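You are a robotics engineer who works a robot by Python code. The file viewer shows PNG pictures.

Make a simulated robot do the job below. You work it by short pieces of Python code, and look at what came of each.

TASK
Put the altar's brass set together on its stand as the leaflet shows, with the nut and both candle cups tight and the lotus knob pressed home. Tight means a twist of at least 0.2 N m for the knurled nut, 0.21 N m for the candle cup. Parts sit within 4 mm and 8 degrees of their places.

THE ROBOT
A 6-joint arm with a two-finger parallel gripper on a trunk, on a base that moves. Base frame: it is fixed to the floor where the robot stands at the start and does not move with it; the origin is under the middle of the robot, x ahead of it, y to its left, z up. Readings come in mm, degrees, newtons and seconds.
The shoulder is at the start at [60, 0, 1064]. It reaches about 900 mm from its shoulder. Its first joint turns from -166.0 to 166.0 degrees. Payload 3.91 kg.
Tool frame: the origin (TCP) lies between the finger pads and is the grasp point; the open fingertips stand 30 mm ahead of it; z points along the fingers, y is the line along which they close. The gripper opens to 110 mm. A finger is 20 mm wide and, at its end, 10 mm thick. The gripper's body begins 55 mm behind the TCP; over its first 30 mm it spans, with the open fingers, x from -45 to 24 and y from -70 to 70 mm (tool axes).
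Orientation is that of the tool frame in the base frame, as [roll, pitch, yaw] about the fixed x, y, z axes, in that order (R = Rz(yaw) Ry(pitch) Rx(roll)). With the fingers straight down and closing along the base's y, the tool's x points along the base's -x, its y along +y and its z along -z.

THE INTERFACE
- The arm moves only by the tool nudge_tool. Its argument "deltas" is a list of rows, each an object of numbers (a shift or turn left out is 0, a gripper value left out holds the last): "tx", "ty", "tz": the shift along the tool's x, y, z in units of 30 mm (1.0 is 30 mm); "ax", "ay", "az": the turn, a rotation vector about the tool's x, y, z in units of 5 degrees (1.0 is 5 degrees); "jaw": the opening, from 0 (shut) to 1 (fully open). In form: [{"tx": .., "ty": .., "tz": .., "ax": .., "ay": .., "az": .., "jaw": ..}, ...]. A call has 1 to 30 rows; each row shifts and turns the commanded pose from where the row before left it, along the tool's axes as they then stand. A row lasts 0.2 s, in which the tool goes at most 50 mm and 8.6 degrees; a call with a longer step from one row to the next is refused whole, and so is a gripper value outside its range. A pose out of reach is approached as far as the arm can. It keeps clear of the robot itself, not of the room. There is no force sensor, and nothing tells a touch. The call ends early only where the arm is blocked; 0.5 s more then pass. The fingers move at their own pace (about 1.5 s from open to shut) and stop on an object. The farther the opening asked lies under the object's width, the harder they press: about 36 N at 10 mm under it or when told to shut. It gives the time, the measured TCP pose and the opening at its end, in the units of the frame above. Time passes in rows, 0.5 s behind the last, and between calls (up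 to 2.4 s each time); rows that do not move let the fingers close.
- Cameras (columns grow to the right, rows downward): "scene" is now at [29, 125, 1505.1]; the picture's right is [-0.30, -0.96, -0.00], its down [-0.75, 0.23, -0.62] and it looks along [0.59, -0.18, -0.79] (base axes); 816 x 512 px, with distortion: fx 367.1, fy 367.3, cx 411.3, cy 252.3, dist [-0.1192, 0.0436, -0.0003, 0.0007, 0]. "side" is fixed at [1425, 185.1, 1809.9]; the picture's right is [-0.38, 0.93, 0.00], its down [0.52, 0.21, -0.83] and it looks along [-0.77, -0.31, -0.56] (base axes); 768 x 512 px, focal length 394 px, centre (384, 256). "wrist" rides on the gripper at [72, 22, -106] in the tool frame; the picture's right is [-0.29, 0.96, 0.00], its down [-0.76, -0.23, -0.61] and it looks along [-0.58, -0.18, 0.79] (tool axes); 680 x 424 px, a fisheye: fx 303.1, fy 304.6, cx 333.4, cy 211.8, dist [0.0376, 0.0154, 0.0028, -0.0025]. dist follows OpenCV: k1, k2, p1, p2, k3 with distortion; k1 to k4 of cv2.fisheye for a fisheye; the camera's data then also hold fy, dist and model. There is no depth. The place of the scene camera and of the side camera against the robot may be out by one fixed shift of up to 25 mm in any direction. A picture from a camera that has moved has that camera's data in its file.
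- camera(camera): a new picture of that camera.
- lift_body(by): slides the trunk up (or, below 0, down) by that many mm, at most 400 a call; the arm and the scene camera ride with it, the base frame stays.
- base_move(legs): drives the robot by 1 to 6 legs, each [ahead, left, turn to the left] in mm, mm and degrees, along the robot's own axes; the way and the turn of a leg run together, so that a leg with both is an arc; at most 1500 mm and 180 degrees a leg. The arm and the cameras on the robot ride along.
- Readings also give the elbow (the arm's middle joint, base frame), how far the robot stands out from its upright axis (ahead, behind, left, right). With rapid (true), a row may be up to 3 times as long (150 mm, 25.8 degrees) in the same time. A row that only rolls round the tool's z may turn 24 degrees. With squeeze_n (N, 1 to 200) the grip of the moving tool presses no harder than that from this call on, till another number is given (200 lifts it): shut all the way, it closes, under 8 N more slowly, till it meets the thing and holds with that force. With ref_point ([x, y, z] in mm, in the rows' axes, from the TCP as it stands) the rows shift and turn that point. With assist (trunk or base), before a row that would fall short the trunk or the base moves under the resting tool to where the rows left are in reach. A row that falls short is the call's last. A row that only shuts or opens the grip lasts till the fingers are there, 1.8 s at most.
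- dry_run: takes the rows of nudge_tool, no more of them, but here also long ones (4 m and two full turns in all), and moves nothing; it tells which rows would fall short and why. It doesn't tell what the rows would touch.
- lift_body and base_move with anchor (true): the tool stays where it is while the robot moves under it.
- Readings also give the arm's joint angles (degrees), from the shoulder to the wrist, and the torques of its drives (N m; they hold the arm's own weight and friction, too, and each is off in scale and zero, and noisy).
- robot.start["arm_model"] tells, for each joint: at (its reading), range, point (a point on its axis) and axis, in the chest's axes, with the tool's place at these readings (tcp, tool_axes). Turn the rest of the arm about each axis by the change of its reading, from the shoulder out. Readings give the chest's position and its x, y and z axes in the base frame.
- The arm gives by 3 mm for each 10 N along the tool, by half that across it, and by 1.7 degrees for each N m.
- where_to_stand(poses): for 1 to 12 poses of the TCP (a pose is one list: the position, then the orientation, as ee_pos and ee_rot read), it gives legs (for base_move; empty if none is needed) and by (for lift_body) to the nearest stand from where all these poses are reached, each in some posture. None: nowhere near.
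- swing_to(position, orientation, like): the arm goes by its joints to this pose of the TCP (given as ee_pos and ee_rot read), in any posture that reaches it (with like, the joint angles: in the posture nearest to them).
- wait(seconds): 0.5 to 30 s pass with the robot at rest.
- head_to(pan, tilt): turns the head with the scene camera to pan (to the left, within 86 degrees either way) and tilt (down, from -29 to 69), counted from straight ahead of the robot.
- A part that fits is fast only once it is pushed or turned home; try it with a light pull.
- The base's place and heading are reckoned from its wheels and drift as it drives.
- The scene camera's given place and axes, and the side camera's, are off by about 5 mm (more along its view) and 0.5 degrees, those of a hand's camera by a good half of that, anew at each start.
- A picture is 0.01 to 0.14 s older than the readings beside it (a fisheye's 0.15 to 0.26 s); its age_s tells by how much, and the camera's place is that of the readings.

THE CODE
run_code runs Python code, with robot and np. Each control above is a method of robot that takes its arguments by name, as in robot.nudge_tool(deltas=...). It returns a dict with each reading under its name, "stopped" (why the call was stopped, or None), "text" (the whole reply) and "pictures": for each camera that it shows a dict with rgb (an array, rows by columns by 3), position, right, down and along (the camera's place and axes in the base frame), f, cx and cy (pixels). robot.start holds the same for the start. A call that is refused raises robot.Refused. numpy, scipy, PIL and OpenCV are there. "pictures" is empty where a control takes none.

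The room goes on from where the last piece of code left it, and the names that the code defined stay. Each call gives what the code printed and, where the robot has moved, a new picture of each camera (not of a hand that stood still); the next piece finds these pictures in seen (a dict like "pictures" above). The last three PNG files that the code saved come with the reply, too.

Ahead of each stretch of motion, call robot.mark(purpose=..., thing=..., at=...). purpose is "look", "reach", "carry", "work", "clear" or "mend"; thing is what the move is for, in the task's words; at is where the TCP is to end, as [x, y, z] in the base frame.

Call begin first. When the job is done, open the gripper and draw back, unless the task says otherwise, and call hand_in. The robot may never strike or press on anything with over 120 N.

Request:
begin()

```text
The code runs in /workdir/runs/start0.
time_s: 0.0
ee_pos: [275.8, -345.0, 1086.0]
ee_rot: [180.0, 0.0, -180.0]
width: 110.0
joint angles: [58.0, 19.5, 0.0, 87.2, 0.0, 73.3, -58.0]
joint torques: [0.72, -11.94, 0.03, -7.11, 0.17, 0.01, 0.1]
elbow: [111.3, -77.6, 1417.9]
trunk travel left (down, up): [-504.0, 86.0]
robot x, y, heading: [-1.1, -1.5, 0.0]
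stands out: [329.0, 296.0, 296.0, 415.0]
chest position: [0.5, 0.5, 1063.6]
chest axes: [[1.0, 0.0, -0.0002], [0.0, 1.0, 0.0003], [0.0002, -0.0003, 1.0]]
head pan, tilt: [-17.2, 51.9]
at 0 s; pictures: scene, wrist, side
```

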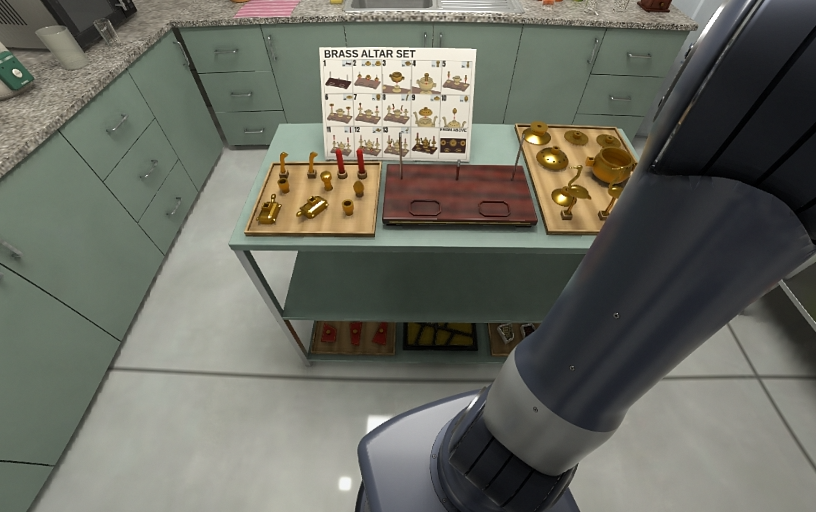

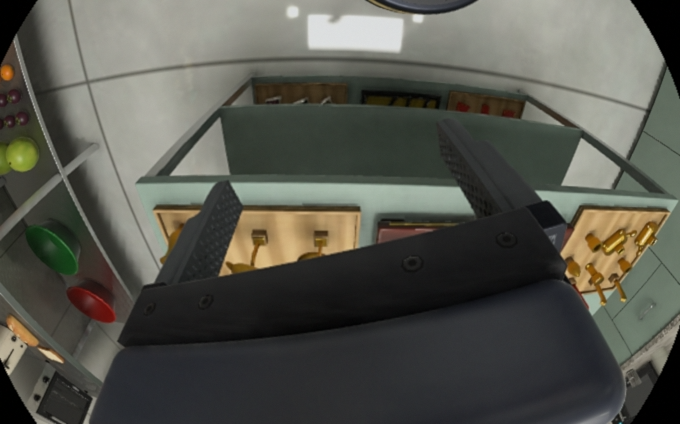

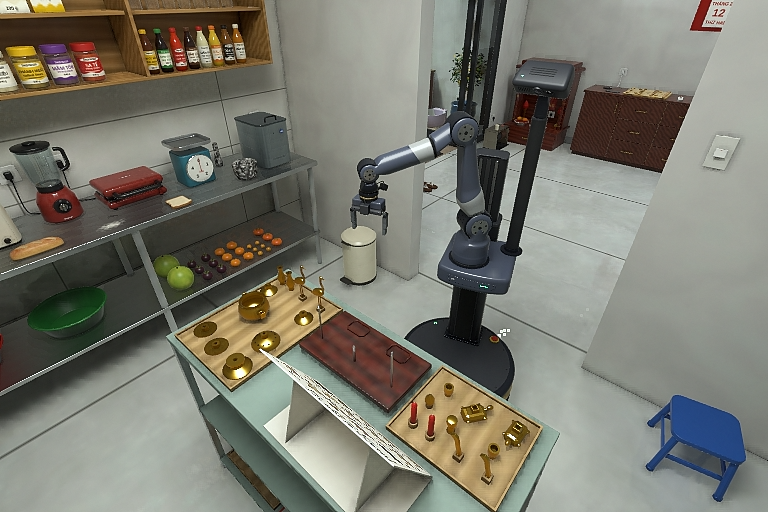

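```python
from PIL import Image
import cv2, json
print(robot.start.keys())
print(robot.start['arm_model'])
print(robot.start['text'])
for k,v in robot.start['pictures'].items():
    print(k,{a:(b if a!='rgb' else b.shape) for a,b in v.items()})
def crop(img,box,s,name):
    im=Image.fromarray(img).crop(box); im=im.resize((int(im.width*s),int(im.height*s)),Image.LANCZOS); im.save(name)
P=robot.start['pictures']
crop(P['scene']['rgb'],(310,40,490,170),7,'a.png')
crop(P['scene']['rgb'],(230,110,660,250),3.5,'b.png')
crop(P['side']['rgb'],(160,250,560,512),3.5,'c.png')
```

```text
dict_keys(['stopped', 'text', 'time_s', 'ee_pos', 'ee_rot', 'width', 'joint angles', 'joint torques', 'elbow', 'trunk travel left (down, up)', 'robot x, y, heading', 'stands out', 'chest position', 'chest axes', 'head pan, tilt', 'pictures', 'arm_model'])
{'at': [58.02, 19.53, 0.0, 87.18, -0.03, 73.28, -57.99], 'range': [[-164.0, 164.0], [-84.0, 118.0], [0.0, 0.0], [2.0, 152.0], [-164.0, 164.0], [-115.0, 115.0], [-172.0, 172.0]], 'point': [[59.9, 0.2, -165.5], [59.8, 0.3, 0.2], [79.2, -30.7, 103.1], [109.3, -78.9, 353.3], [159.2, -158.9, 293.7], [275.1, -344.6, 228.0], [275.1, -344.6, 158.0]], 'axis': [[0.0002, -0.0003, -1.0], [0.8483, 0.5296, 0.0], [0.0, 0.0, 0.0], [0.8483, 0.5296, 0.0], [0.5072, -0.8125, -0.2872], [0.8482, 0.5297, -0.0006], [-0.0002, -0.0008, -1.0]], 'slides': [False, False, False, False, False, False, False], 'tcp': [275.1, -344.8, 23.0], 'tool_axes': [[-1.0, 0.0005, 0.0002], [0.0005, 1.0, -0.0008], [-0.0002, -0.0008, -1.0]]}
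time_s: 0.0
ee_pos: [275.8, -345.0, 1086.0]
ee_rot: [180.0, 0.0, -180.0]
width: 110.0
joint angles: [58.0, 19.5, 0.0, 87.2, 0.0, 73.3, -58.0]
joint torques: [0.72, -11.94, 0.03, -7.11, 0.17, 0.01, 0.1]
elbow: [111.3, -77.6, 1417.9]
trunk travel left (down, up): [-504.0, 86.0]
robot x, y, heading: [-1.1, -1.5, 0.0]
stands out: [329.0, 296.0, 296.0, 415.0]
chest position: [0.5, 0.5, 1063.6]
chest axes: [[1.0, 0.0, -0.0002], [0.0, 1.0, 0.0003], [0.0002, -0.0003, 1.0]]
head pan, tilt: [-17.2, 51.9]
scene {'position': array([  29. ,  125. , 1505.1]), 'right': array([-2.954e-01, -9.554e-01, -2.000e-04]), 'down': array([-0.7517,  0.2325, -0.6171]), 'along': array([ 0.5896, -0.1821, -0.7869]), 'f': 367.1, 'cx': 411.3, 'cy': 252.3, 'fy': 367.3, 'dist': array([-0.1192,  0.0436, -0.0003,  0.0007,  0.    ]), 'model': 'radial', 'age_s': 0.023, 'rgb': (512, 816, 3)}
wrist {'position': array([ 202.7, -322. , 1192.8]), 'right': array([2.905e-01, 9.568e-01, 5.000e-04]), 'down': array([ 0.7611, -0.2314,  0.6059]), 'along': array([ 0.5799, -0.1757, -0.7956]), 'f': 303.1, 'cx': 333.4, 'cy': 211.8, 'fy': 304.6, 'dist': array([ 0.0376,  0.0154,  0.0028, -0.0025]), 'model': 'fisheye', 'age_s': 0.184, 'rgb': (424, 680, 3)}
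side {'position': array([1425. ,  185.1, 1809.9]), 'right': array([-0.3782,  0.9257,  0.    ]), 'down': array([ 0.5157,  0.2107, -0.8305]), 'along': array([-0.7688, -0.3141, -0.557 ]), 'f': 393.8, 'cx': 384.0, 'cy': 256.0, 'age_s': 0.023, 'rgb': (512, 768, 3)}
at 0 s; pictures: a.png, b.png, c.png
```

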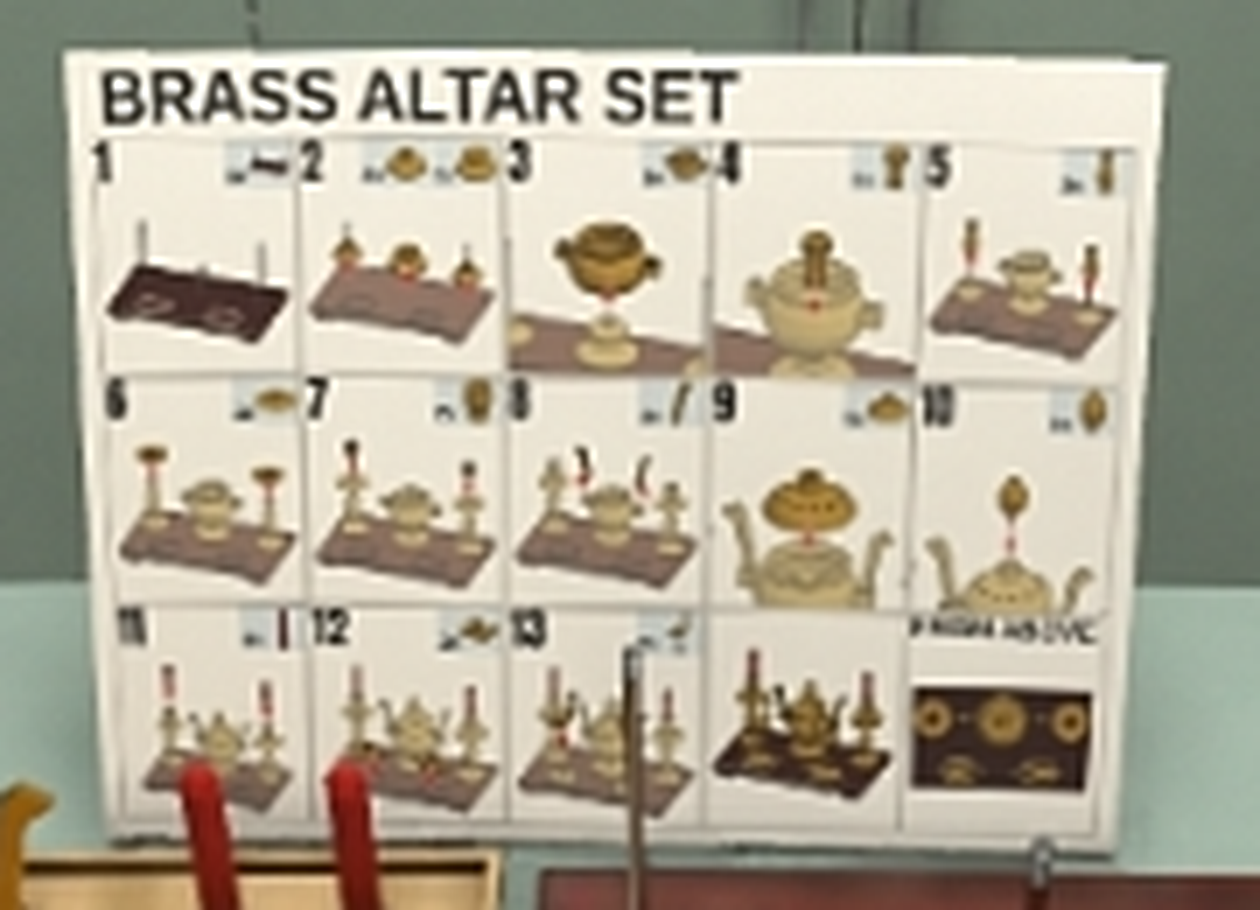

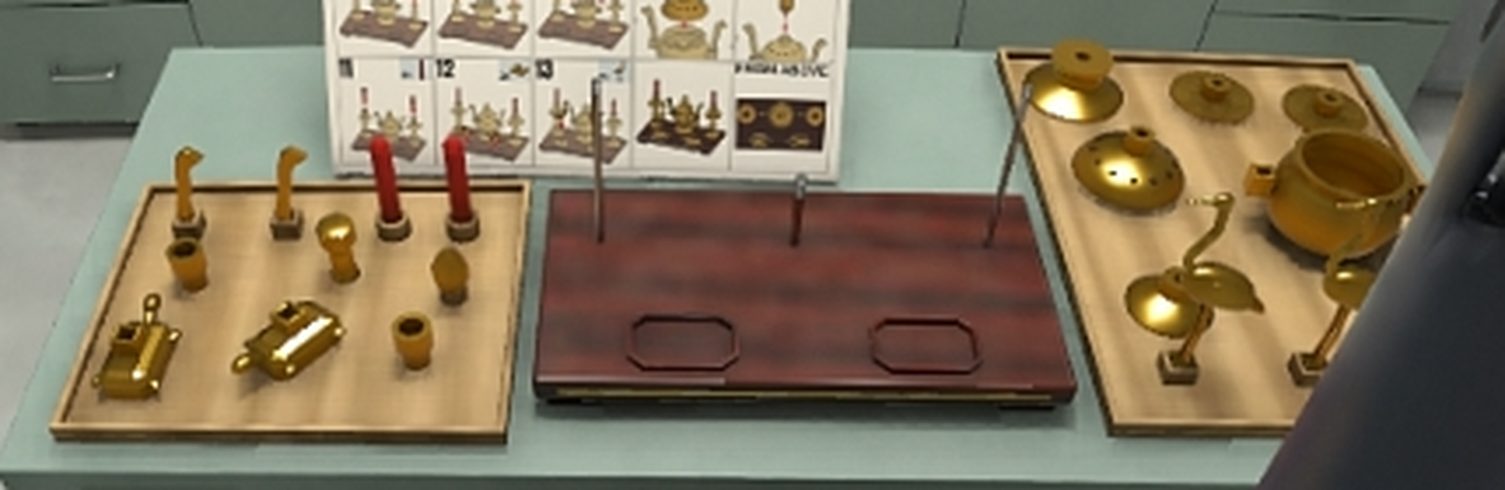

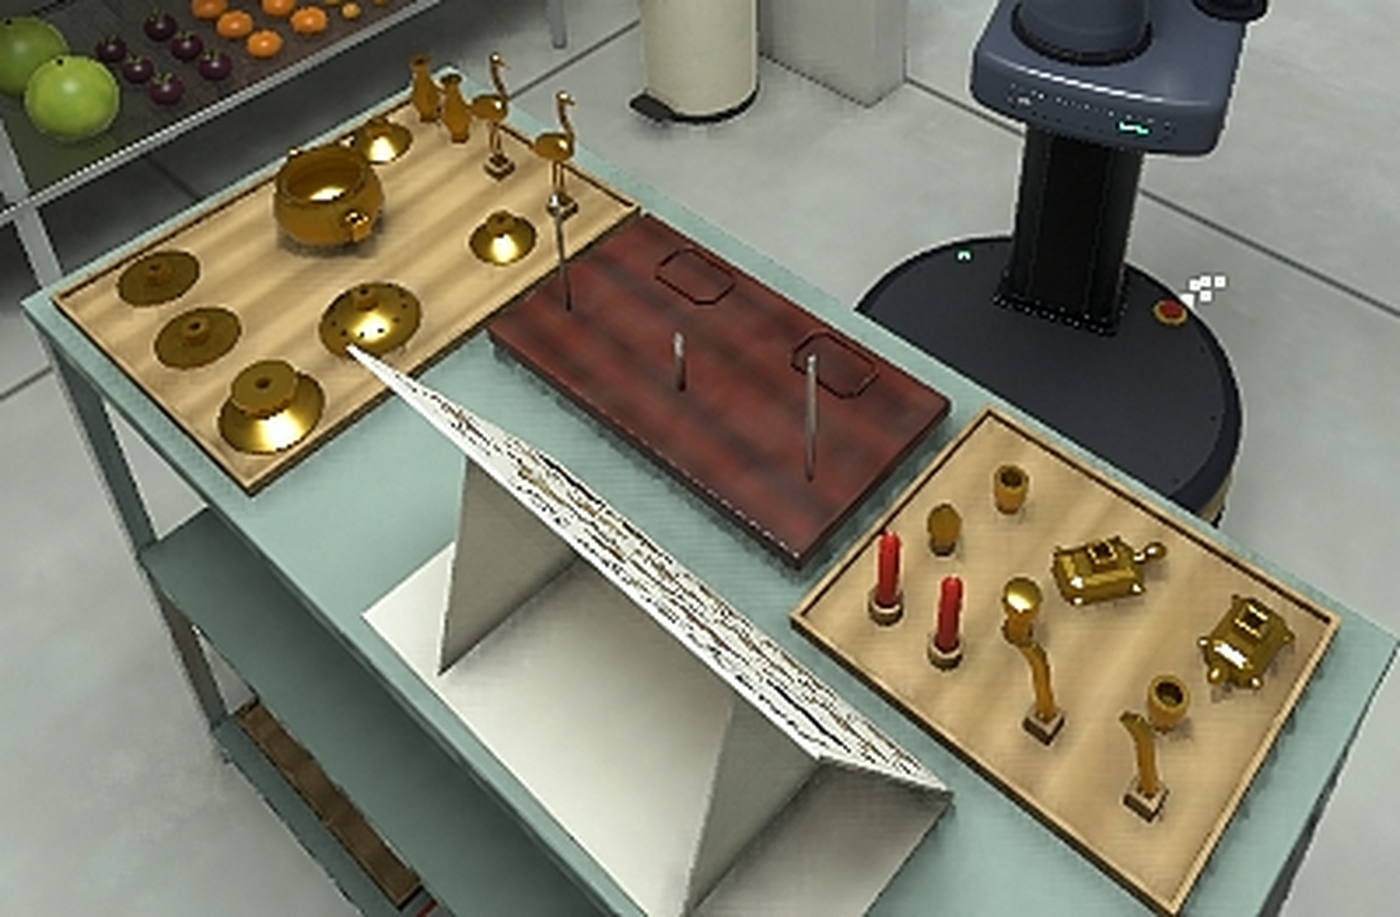

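```python
from scipy.spatial.transform import Rotation as Rot
from scipy.optimize import least_squares
np.set_printoptions(precision=1,suppress=True,linewidth=150)
def camR(c): 
    R=np.array([c['right'],c['down'],c['along']],float)
    u,s,vt=np.linalg.svd(R); return u@vt
def camK(c): return np.array([[c['f'],0,c['cx']],[0,c.get('fy',c['f']),c['cy']],[0,0,1.]])
def proj(c,X):
    X=np.atleast_2d(np.array(X,float)); p=(X-c['position'])@camR(c).T
    fx,fy=c['f'],c.get('fy',c['f']); m=c.get('model')
    if m=='fisheye':
        r=np.hypot(p[:,0],p[:,1]); th=np.arctan2(r,p[:,2]); k=c['dist']
        td=th*(1+k[0]*th**2+k[1]*th**4+k[2]*th**6+k[3]*th**8)
        x=p[:,0]/np.maximum(r,1e-9)*td; y=p[:,1]/np.maximum(r,1e-9)*td
    else:
        x=p[:,0]/p[:,2]; y=p[:,1]/p[:,2]
        if m=='radial':
            k1,k2,p1,p2,k3=c['dist']; r2=x*x+y*y; d=1+k1*r2+k2*r2**2+k3*r2**3
            x,y=x*d+2*p1*x*y+p2*(r2+2*x*x), y*d+p1*(r2+2*y*y)+2*p2*x*y
    return np.c_[fx*x+c['cx'],fy*y+c['cy']]
def ray(c,uv):
    uv=np.atleast_2d(np.array(uv,float)); m=c.get('model')
    x=(uv[:,0]-c['cx'])/c['f']; y=(uv[:,1]-c['cy'])/c.get('fy',c['f'])
    if m=='fisheye':
        td=np.hypot(x,y); th=td.copy(); k=c['dist']
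        for i in range(20):
            th=th-(th*(1+k[0]*th**2+k[1]*th**4+k[2]*th**6+k[3]*th**8)-td)/(1+3*k[0]*th**2+5*k[1]*th**4+7*k[2]*th**6+9*k[3]*th**8)
        d=np.c_[x/np.maximum(td,1e-9)*np.sin(th),y/np.maximum(td,1e-9)*np.sin(th),np.cos(th)]
    else:
        if m=='radial':
            k1,k2,p1,p2,k3=c['dist']; x0,y0=x.copy(),y.copy()
            for i in range(40):
                r2=x*x+y*y; dd=1+k1*r2+k2*r2**2+k3*r2**3
                x,y=(x0-2*p1*x*y-p2*(r2+2*x*x))/dd,(y0-p1*(r2+2*y*y)-2*p2*x*y)/dd
        d=np.c_[x,y,np.ones_like(x)]; d/=np.linalg.norm(d,axis=1)[:,None]
    return d@camR(c)
def onz(c,uv,z):
    d=ray(c,uv); o=np.array(c['position']); return np.squeeze(o+d*((z-o[2])/d[:,2])[:,None])
def tri(obs):
    A=np.zeros((3,3)); b=np.zeros(3)
    for c,uv in obs:
        d=ray(c,uv)[0]; M=np.eye(3)-np.outer(d,d); A+=M; b+=M@c['position']
    X=np.linalg.solve(A,b)
    return X,[round(float(np.linalg.norm(np.cross(ray(c,uv)[0],X-c['position']))),1) for c,uv in obs]
S0=P['scene'];D0=P['side']
fb=lambda x,y:(230+(x+.5)/3.5-.5,110+(y+.5)/3.5-.5)
fc=lambda x,y:(160+(x+.5)/3.5-.5,250+(y+.5)/3.5-.5)
pts={'rodL_base':((601,241),(809,479)),'rodL_top':((597,80),(812,356)),'rodC_base':((796,245),(681,390)),'rodC_top':((801,177),(679,335)),
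'rodR_base':((988,246),(569,310)),'rodR_top':((1028,86),(554,200)),'standFL':((533,382),(950,402)),'standFR':((1077,388),(646,213)),'standBL':((551,190),(800,558)),'standBR':((1025,196),(486,322)),
'trayL_FL':((52,428),(1340,622)),'trayL_FR':((506,433),(988,408)),'trayL_BL':((148,184),(1180,912)),'trayL_BR':((530,182),(791,616)),'trayR_BL':((997,48),(251,486)),'trayR_BR':((1354,61),(52,298)),
'candle1':((380,138),(952,579)),'candle2':((454,138),(890,535)),'cupA':((412,325),(1011,475)),'cupB':((186,250),(1168,690)),'ped':((1082,56),(263,383)),'lid':((1141,133),(366,290)),'leafTL':(((310+65/7-230)*3.5,(40+50/7-110)*3.5),(820,757)),'leafTR':(((310+1167/7-230)*3.5,(40+63/7-110)*3.5),(348,348))}
for k,(a,b) in pts.items():
    X,e=tri([(S0,fb(*a)),(D0,fc(*b))]); print(k,X,e)
```

```text
rodL_base [744.8 -70.4 872.9] [1.5, 1.5]
rodL_top [ 742.3  -70.1 1014.6] [1.8, 1.8]
rodC_base [ 699.3 -208.6  871.6] [1.3, 1.3]
rodC_top [ 697.6 -206.8  937.5] [3.0, 3.0]
rodR_base [ 654.6 -345.7  874.2] [1.1, 1.1]
rodR_top [ 657.9 -345.6 1012. ] [0.5, 0.5]
standFL [621.9  13.  870.4] [1.8, 1.8]
standFR [ 507.  -340.   872.6] [2.5, 2.5]
standBL [815.3 -50.2 872.3] [1.5, 1.5]
standBR [ 699.8 -404.2  875.9] [4.1, 4.1]
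trayL_FL [698.2 342.  851.8] [0.2, 0.2]
trayL_FR [599.1  40.6 851.3] [0.0, 0.0]
trayL_BL [949.3 260.7 854.3] [0.5, 0.5]
trayL_BR [852.7 -42.1 854.4] [2.0, 2.0]
trayR_BL [ 916.1 -496.   859.2] [2.6, 2.6]
trayR_BR [ 813.8 -820.3  856.8] [1.4, 1.4]
candle1 [832.2  72.1 937. ] [1.4, 1.4]
candle2 [814.8  20.  937.3] [1.5, 1.5]
cupA [687.   82.5 883.8] [1.5, 1.5]
cupB [820.7 229.9 881.1] [1.2, 1.2]
ped [ 844.  -535.   889.9] [3.4, 3.4]
lid [ 723.1 -516.5  896.9] [2.7, 2.7]
leafTL [1069.6   60.7 1103.9] [1.6, 1.6]
leafTR [ 932.2 -335.3 1103.7] [2.1, 2.1]
at 0 s; pictures: none, as the robot has not moved
```

```python
import os,pickle
ang=np.radians(-18.0); U=np.array([np.cos(ang),np.sin(ang),0]); V=np.array([-np.sin(ang),np.cos(ang),0]); O=np.array([699.3,-208.3,0])
def st(X): X=np.array(X)-O; return np.array([X@U,X@V,X[2]])
for k,(a,b) in pts.items():
    X,e=tri([(S0,fb(*a)),(D0,fc(*b))]); print(k,st(X))
print('table FL',st(tri([(S0,(229.5,244)),(D0,(560,433))])[0]), tri([(S0,(229.5,244)),(D0,(560,433))])[1])
for p in [(229.5,244),(400,247),(580,250)]: print('edge',st(onz(S0,p,840)))
for k,(p,z) in {'foot1':((503,222),875),'foot2':((381,127),875),'bowl':((328,172),920),'drip1':((196,326),862),'drip2':((157,268),862),'stem1':((421,62),925),'stem2':((451,79),925),'crane1':((562,205),855),'crane2':((499,163),855),'nut':((1022,594),890),'knob':((944,520),880),'h1':((1043,722),855),'h2':((1145,797),855),'t1':((1102,551),875),'t2':((1251,617),875)}.items():
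    print(k,st(onz(D0,fc(*p),z)))
print('robot',st([0,0,0]))
# legs of table on the floor
print('leg',st(onz(S0,(306,365),0)))
crop(D0['rgb'],(330,110,420,250),7,'a.png')
crop(D0['rgb'],(165,255,345,400),7,'b.png')
crop(D0['rgb'],(385,360,550,512),7,'c.png')
```

```text
rodL_base [  0.7 145.2 872.9]
rodL_top [  -1.8  144.7 1014.6]
rodC_base [  0.1  -0.3 871.6]
rodC_top [ -2.1   0.9 937.5]
rodR_base [  -0.  -144.5  874.2]
rodR_top [   3.  -143.4 1012. ]
standFL [-142.   186.6  870.4]
standFR [-142.2 -184.7  872.6]
standBL [ 61.5 186.2 872.3]
standBR [  61.  -186.2  875.9]
trayL_FL [-171.1  523.   851.8]
trayL_FR [-172.2  205.8  851.3]
trayL_BL [ 92.9 523.3 854.3]
trayL_BR [ 94.5 205.5 854.4]
trayR_BL [ 295.1 -206.6  859.2]
trayR_BR [ 298.  -546.6  856.8]
candle1 [ 39.7 307.7 937. ]
candle2 [ 39.3 252.8 937.3]
cupA [-101.6  272.7  883.8]
cupB [-19.9 454.2 881.1]
ped [ 238.6 -266.   889.9]
lid [ 117.9 -285.8  896.9]
leafTL [ 269.1  370.2 1103.9]
leafTR [ 260.7  -48.9 1103.7]
table FL [-196.5  561.9  835.5] [1.8, 1.8]
edge [-199.8  557.   840. ]
edge [-203.6  144.   840. ]
edge [-206.4 -282.   840. ]
foot1 [ -39.  -285.6  875. ]
foot2 [ -53.1 -506.5  875. ]
bowl [  54.9 -433.5  920. ]
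drip1 [ 230.1 -405.1  862. ]
drip2 [ 213.8 -504.2  862. ]
stem1 [-118.6 -510.   925. ]
stem2 [-119.9 -459.2  925. ]
crane1 [-108.6 -278.   855. ]
crane2 [-110.6 -380.7  855. ]
nut [-11.6 337.3 890. ]
knob [-33.5 252.8 880. ]
h1 [ 42.8 392.6 855. ]
h2 [ 43.  472.7 855. ]
t1 [-92.7 360.5 875. ]
t2 [-114.4  472.7  875. ]
robot [-729.4  -18.     0. ]
leg [-178.3  568.3    0. ]
at 0 s; pictures: a.png, b.png, c.png
```

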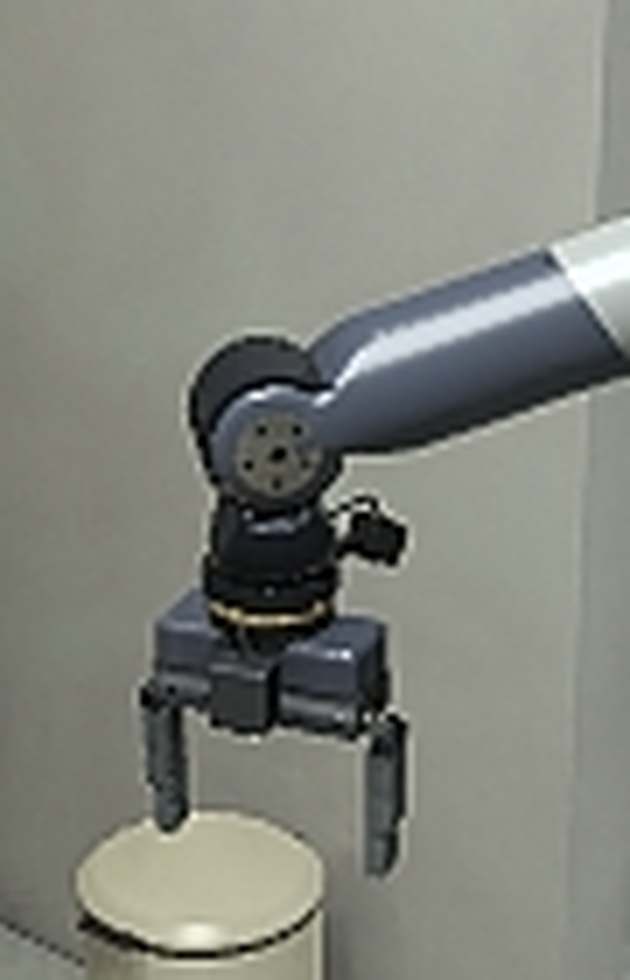

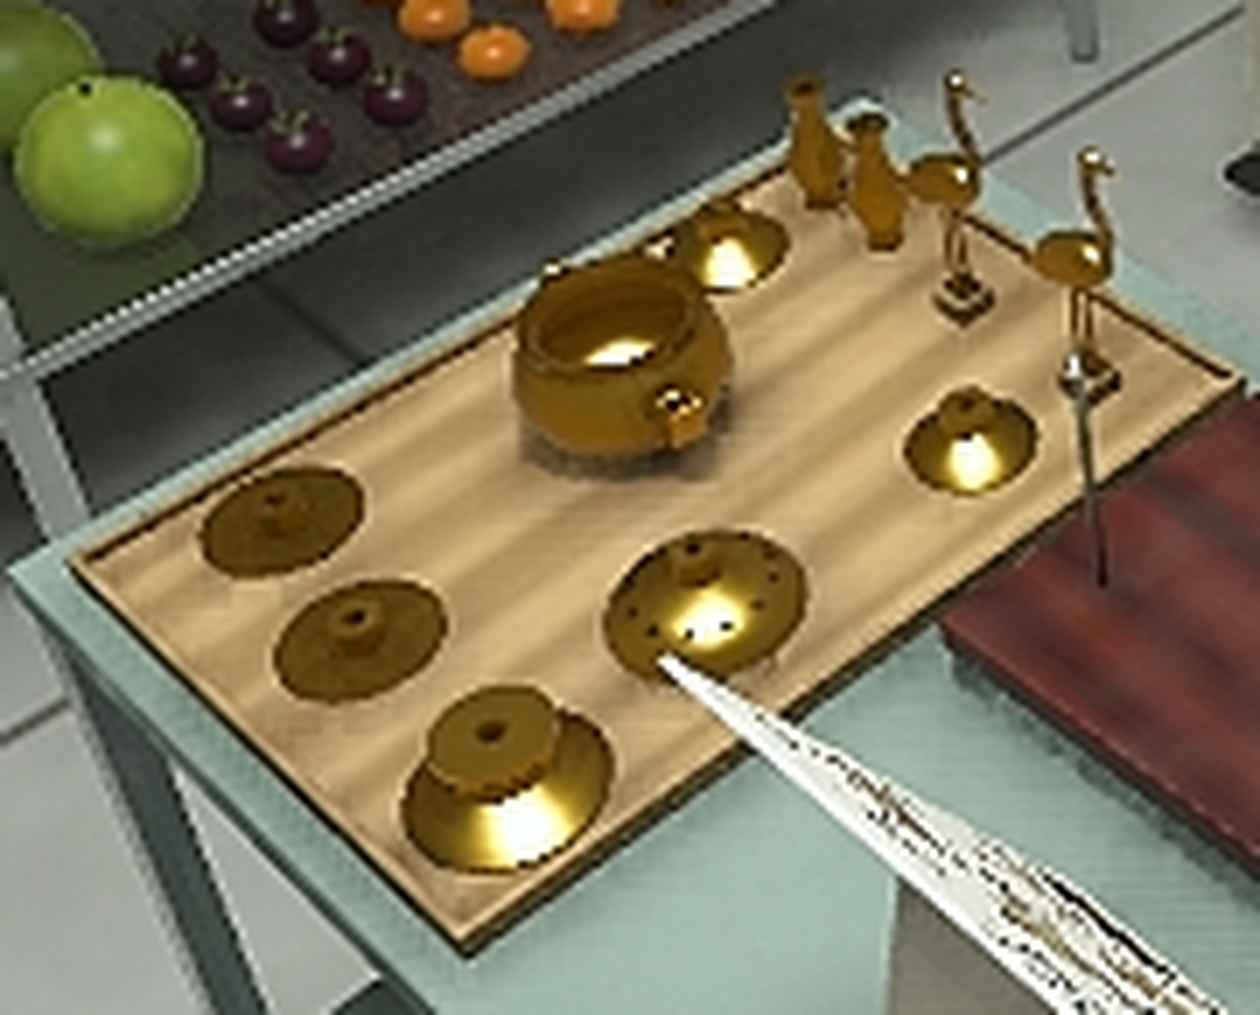

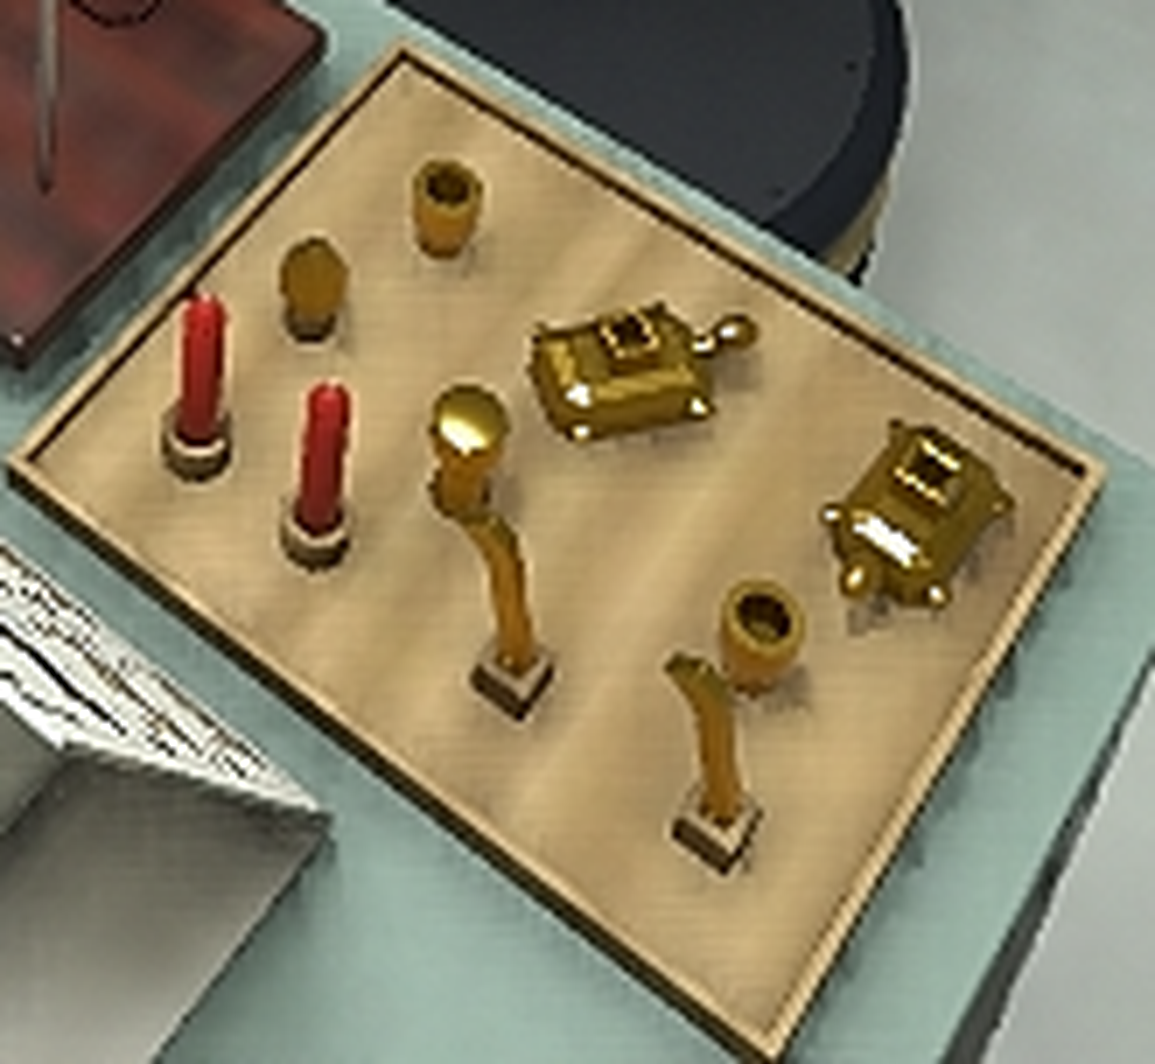

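```python
from PIL import ImageDraw
def poseT(r):
    T=np.eye(4); T[:3,:3]=Rot.from_euler('xyz',r['ee_rot'],degrees=True).as_matrix(); T[:3,3]=r['ee_pos']; return T
def tp(T,p): return np.atleast_2d(np.array(p,float))@T[:3,:3].T+T[:3,3]
def show(c,box,s,name,marks=None,lines=None,gamma=1.0,grid=0):
    img=c['rgb']
    if gamma!=1: img=(255*(img/255.)**gamma).astype(np.uint8)
    if box is None: box=(0,0,img.shape[1],img.shape[0])
    box=tuple(int(round(b)) for b in box)
    im=Image.fromarray(img).crop(box); im=im.resize((int(im.width*s),int(im.height*s)),Image.BICUBIC); d=ImageDraw.Draw(im)
    f=lambda p:((p[0]-box[0]+.5)*s-.5,(p[1]-box[1]+.5)*s-.5)
    if grid:
        for x in range((box[0]//grid+1)*grid,box[2],grid):
            X=f((x,0))[0]; d.line([(X,0),(X,8)],fill=(0,255,255)); d.text((X+2,8),str(x),fill=(0,255,255))
        for y in range((box[1]//grid+1)*grid,box[3],grid):
            Y=f((0,y))[1]; d.line([(0,Y),(8,Y)],fill=(0,255,255)); d.text((10,Y-5),str(y),fill=(0,255,255))
    cols=[(0,255,0),(255,0,255),(0,200,255),(255,60,60),(255,255,255)]
    if marks is not None:
        for p in np.atleast_2d(marks):
            x,y=f(p); d.line([(x-5,y),(x+5,y)],fill=(0,255,0)); d.line([(x,y-5),(x,y+5)],fill=(0,255,0))
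    if lines is not None:
        for i,L in enumerate(lines):
            col=cols[0]
            if isinstance(L,tuple): L,ci=L; col=cols[ci]
            d.line([f(p) for p in L],fill=col)
    if name: im.save(name)
    return im
T0=poseT(robot.start); W0=P['wrist']
show(D0,(330,150,420,250),8,'a.png',marks=proj(D0,tp(T0,[[0,60,30],[0,-60,30],[0,0,0],[72,22,-106],[0,0,-205]])))
show(W0,None,2,'b.png',marks=proj(W0,np.r_[tp(T0,[[sx*10,sy*55,30] for sx in(1,-1) for sy in (1,-1)]),[tri([(S0,fb(*a)),(D0,fc(*b))])[0] for k,(a,b) in pts.items() if k in('standFL','standFR','trayL_FL','trayL_FR')],[O+U*-172+V*-206+[0,0,853],O+U*-172+V*-546+[0,0,853]]]),grid=50)
AM=robot.start['arm_model']
AP=np.array(AM['point']);AA=np.array(AM['axis']);AT=np.array(AM['at']);AR=np.array(AM['range'])
def fk(q,full=False):
    M=np.eye(4); out=[]
    for i in range(7):
        out.append(M[:3,:3]@AP[i]+M[:3,3])
        if i==2: continue
        R=Rot.from_rotvec(AA[i]/np.linalg.norm(AA[i])*np.radians(q[i]-AT[i])).as_matrix()
        A=np.eye(4);A[:3,:3]=R;A[:3,3]=AP[i]-R@AP[i]; M=M@A
    T=np.eye(4);T[:3,:3]=np.array(AM['tool_axes']).T;T[:3,3]=AM['tcp']
    return (M@T,np.array(out)) if full else M@T
print(fk([0,0,0,90,0,90,0],True))
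```

```text
(array([[ -1. ,   0. ,   0. , 365.8],
       [  0. ,   1. ,  -0. ,   0.2],
       [ -0. ,  -0. ,  -1. , 129.2],
       [  0. ,   0. ,   0. ,   1. ]]), array([[  59.9,    0.2, -165.5],
       [  59.8,    0.2,    0.2],
       [  59.9,    0.3,  109.4],
       [  29.8,    0.4,  364.2],
       [ 137.3,    0.3,  334.2],
       [ 365.8,    0.3,  334.2],
       [ 365.8,    0.3,  264.2]]))
at 0 s; pictures: a.png, b.png
```

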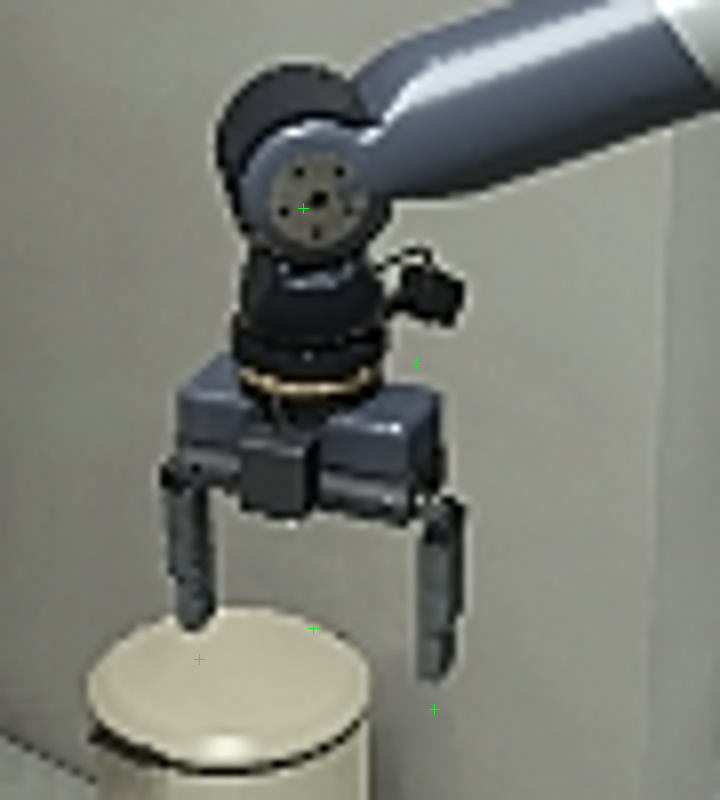

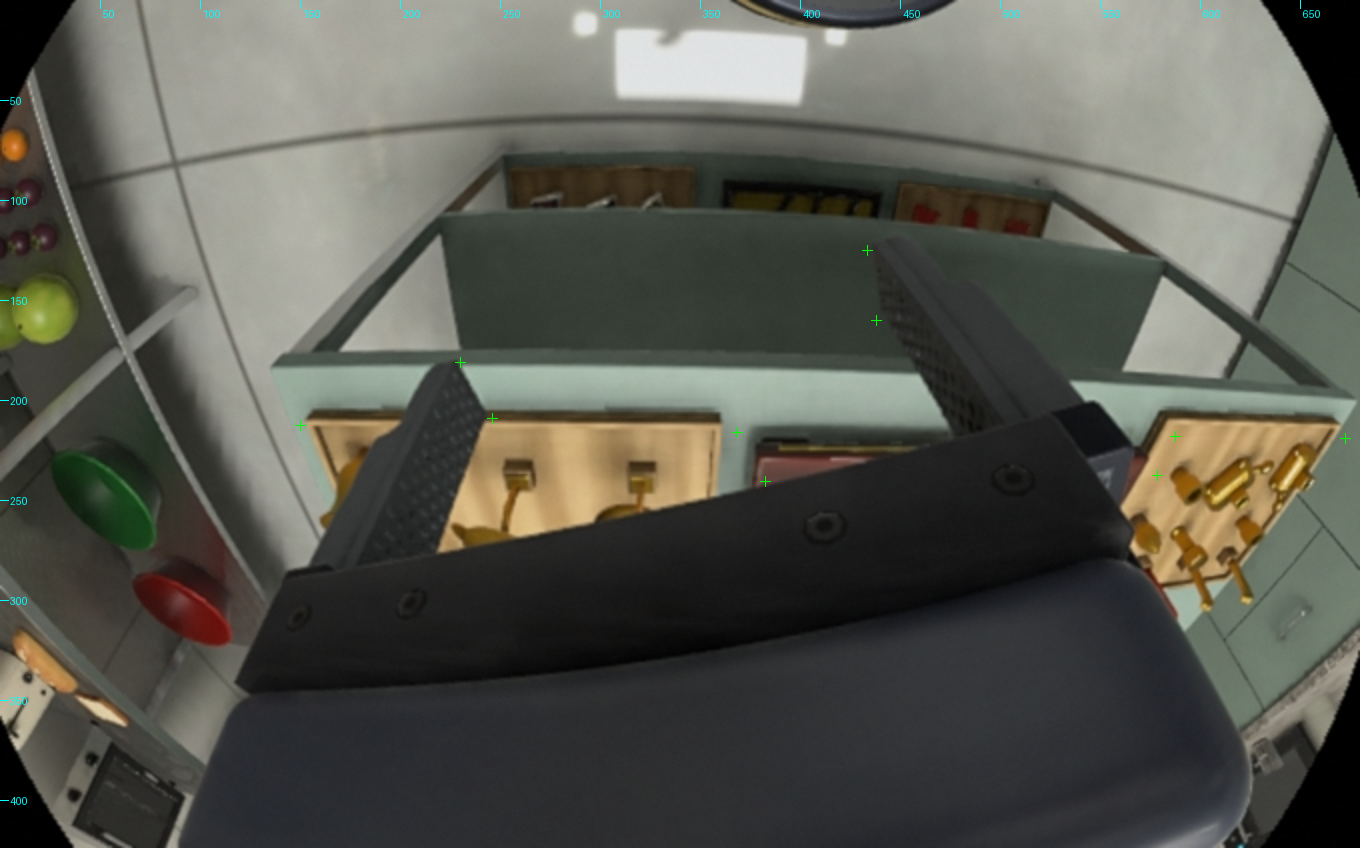

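```python
obs={'trayR_FL':{'s':fb(1110,424),'d':fc(642,209),'w':(360,207.5)},'standFR':{'s':fb(1077,388),'d':fc(646,213),'w':(378.5,228)},
'trayL_FR':{'s':fb(506,433),'d':fc(988,408),'w':(582,207)},'trayL_FL':{'s':fb(52,428),'d':fc(1340,622),'w':(669,211)},'tFL':{'s':(229.5,244),'d':(560,433),'w':(677,199)},'tFR':{'d':fc(447,68),'w':(136.5,183)},
'crane1':{'s':fb(1178,364),'d':fc(562,205),'w':(320.5,239)},'crane2':{'s':fb(1307,366),'d':fc(499,163),'w':(259.5,238)}}
def shifted(c,s): d=dict(c); d['position']=np.array(c['position'])+s; return d
def res(x):
    cs={'s':shifted(S0,x),'d':shifted(D0,x),'w':W0}; r=[]
    for k,o in obs.items():
        X,_=tri([(cs[a],o[a]) for a in o])
        for a in o: r+=list(proj(cs[a],X)[0]-o[a])
    r+=list((proj(cs['d'],tp(T0,[[0,60,30],[0,-60,30]]))-np.array([[330+434/8-.5,150+678/8-.5],[330+195/8-.5,150+624/8-.5]])).ravel())
    return np.array(r)
sol=least_squares(res,np.zeros(3)); print(sol.x,np.abs(sol.fun).max(),sol.fun)
SH=sol.x
cs={'s':shifted(S0,SH),'d':shifted(D0,SH),'w':W0}
for k,o in obs.items(): print(k,st(tri([(cs[a],o[a]) for a in o])[0]))
```

```text
[-10.   -2.  -21.2] 1.7848642593316981 [ 1.1  0.4  0.3  0.4  0.7  1.2  0.8 -0.9  0.5  0.4 -0.1 -0.8 -0.2 -0.1  0.1 -0.1 -0.4 -0.  -0.3 -0.4  0.4 -0.4 -0.8 -0.2 -1.1 -0.5 -0.5 -0.4 -0.6
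 -0.5  0.4  0.5 -1.3  0.8  1.  -0.6  0.5  0.5  0.2 -0.1  1.8 -0.8  0.8  0.9  0.2  0.2 -0.4  0.4 -0.3  0.9]
trayR_FL [-168.2 -215.4  830.8]
standFR [-150.5 -189.3  852.3]
trayL_FR [-181.3  201.   830.7]
trayL_FL [-180.4  518.2  832.4]
tFL [-205.1  557.   816.2]
tFR [-204.3 -582.4  819.7]
crane1 [-113.4 -275.3  838.5]
crane2 [-113.4 -373.   840.1]
at 0 s; pictures: none, as the robot has not moved
```

```python
LOG=[]
robot.mark(purpose='reach',thing='candlestick foot',at=[338,-496,1086])
r=robot.base_move(legs=[[193,-53,-18]]); print(r['text'])
r=robot.head_to(pan=-4,tilt=48); print(r['text'])
```

```text
time_s: 1.9
ee_pos: [343.4, -498.4, 1086.9]
ee_rot: [-180.0, 0.1, 162.3]
width: 110.0
joint angles: [58.0, 19.5, 0.0, 87.2, 0.0, 73.3, -58.0]
joint torques: [0.47, -11.43, 0.1, -7.26, 0.17, -0.02, 0.12]
elbow: [265.5, -193.4, 1418.0]
trunk travel left (down, up): [-504.0, 86.0]
robot x, y, heading: [186.2, -85.7, -18.0]
stands out: [329.0, 296.0, 296.0, 415.0]
chest position: [183.6, -85.1, 1063.0]
chest axes: [[0.9529, -0.3033, -0.0002], [0.3033, 0.9529, 0.0003], [0.0001, -0.0003, 1.0]]
head pan, tilt: [-17.2, 51.9]
time_s: 3.0
ee_pos: [343.4, -498.3, 1087.0]
ee_rot: [-180.0, 0.1, 162.3]
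width: 110.0
joint angles: [58.0, 19.5, 0.0, 87.2, 0.0, 73.3, -58.0]
joint torques: [0.67, -11.83, -0.08, -7.28, 0.17, -0.02, 0.12]
elbow: [265.5, -193.4, 1418.0]
trunk travel left (down, up): [-504.0, 86.0]
robot x, y, heading: [186.2, -85.6, -17.9]
stands out: [329.0, 296.0, 296.0, 415.0]
chest position: [183.5, -85.0, 1063.0]
chest axes: [[0.953, -0.303, -0.0002], [0.303, 0.953, 0.0002], [0.0001, -0.0003, 1.0]]
head pan, tilt: [-4.0, 48.0]
at 3 s; pictures: scene, wrist, side
```

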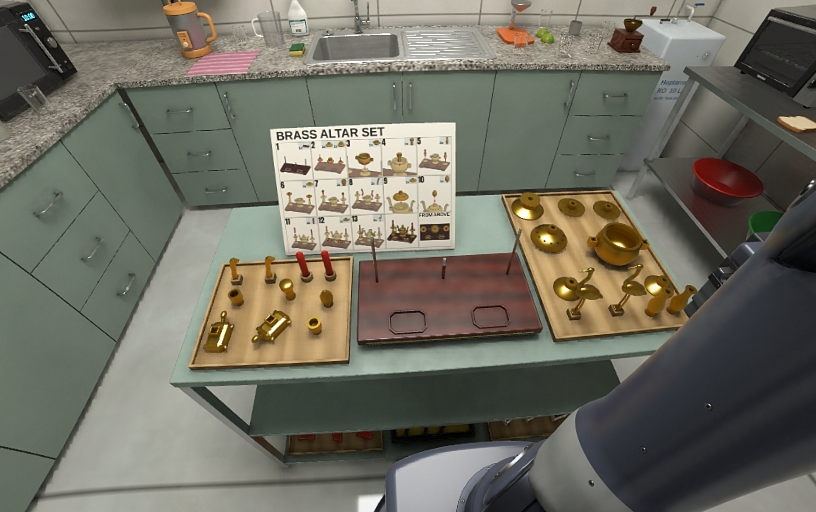

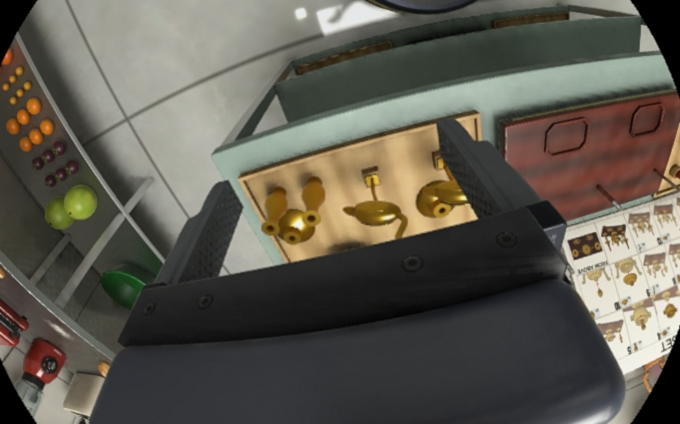

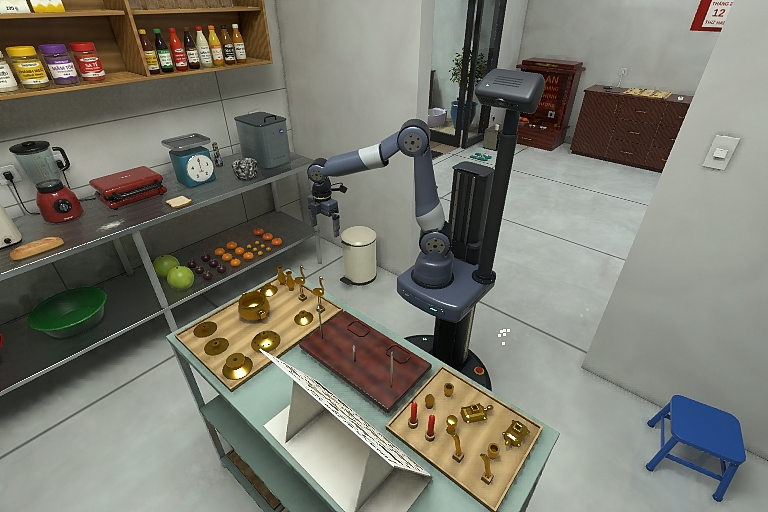

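```python
def avgcam(name,n=6):
    ims=[];rs=[]
    for i in range(n):
        r=robot.camera(camera=name); c=r['pictures'][name]; ims.append(c['rgb'].astype(float)); rs.append(r)
    c=dict(c); c['rgb']=np.clip(np.mean(ims,0)+.5,0,255).astype(np.uint8); c['std']=float(np.std(ims,0).mean())
    return c,rs
S1,rs=avgcam('scene',6); print(S1['std'],rs[0]['text'],rs[-1]['text'],rs[0].keys())
W1,rs=avgcam('wrist',4); print(W1['std'],[x['pictures']['wrist']['position'] for x in rs])
show(S1,(265,118,465,260),7,'a.png')
show(S1,(490,180,710,345),6,'b.png',grid=20)
show(S1,(185,240,365,375),7,'c.png',grid=20)
```

```text
0.6637602675410255 taken taken dict_keys(['stopped', 'text', 'taken', 'pictures'])
4.2359068636149795 [array([ 282.5, -453.9, 1192.8]), array([ 282.5, -453.9, 1192.8]), array([ 282.5, -453.9, 1192.8]), array([ 282.5, -453.9, 1192.8])]
at 3 s; pictures: a.png, b.png, c.png
```

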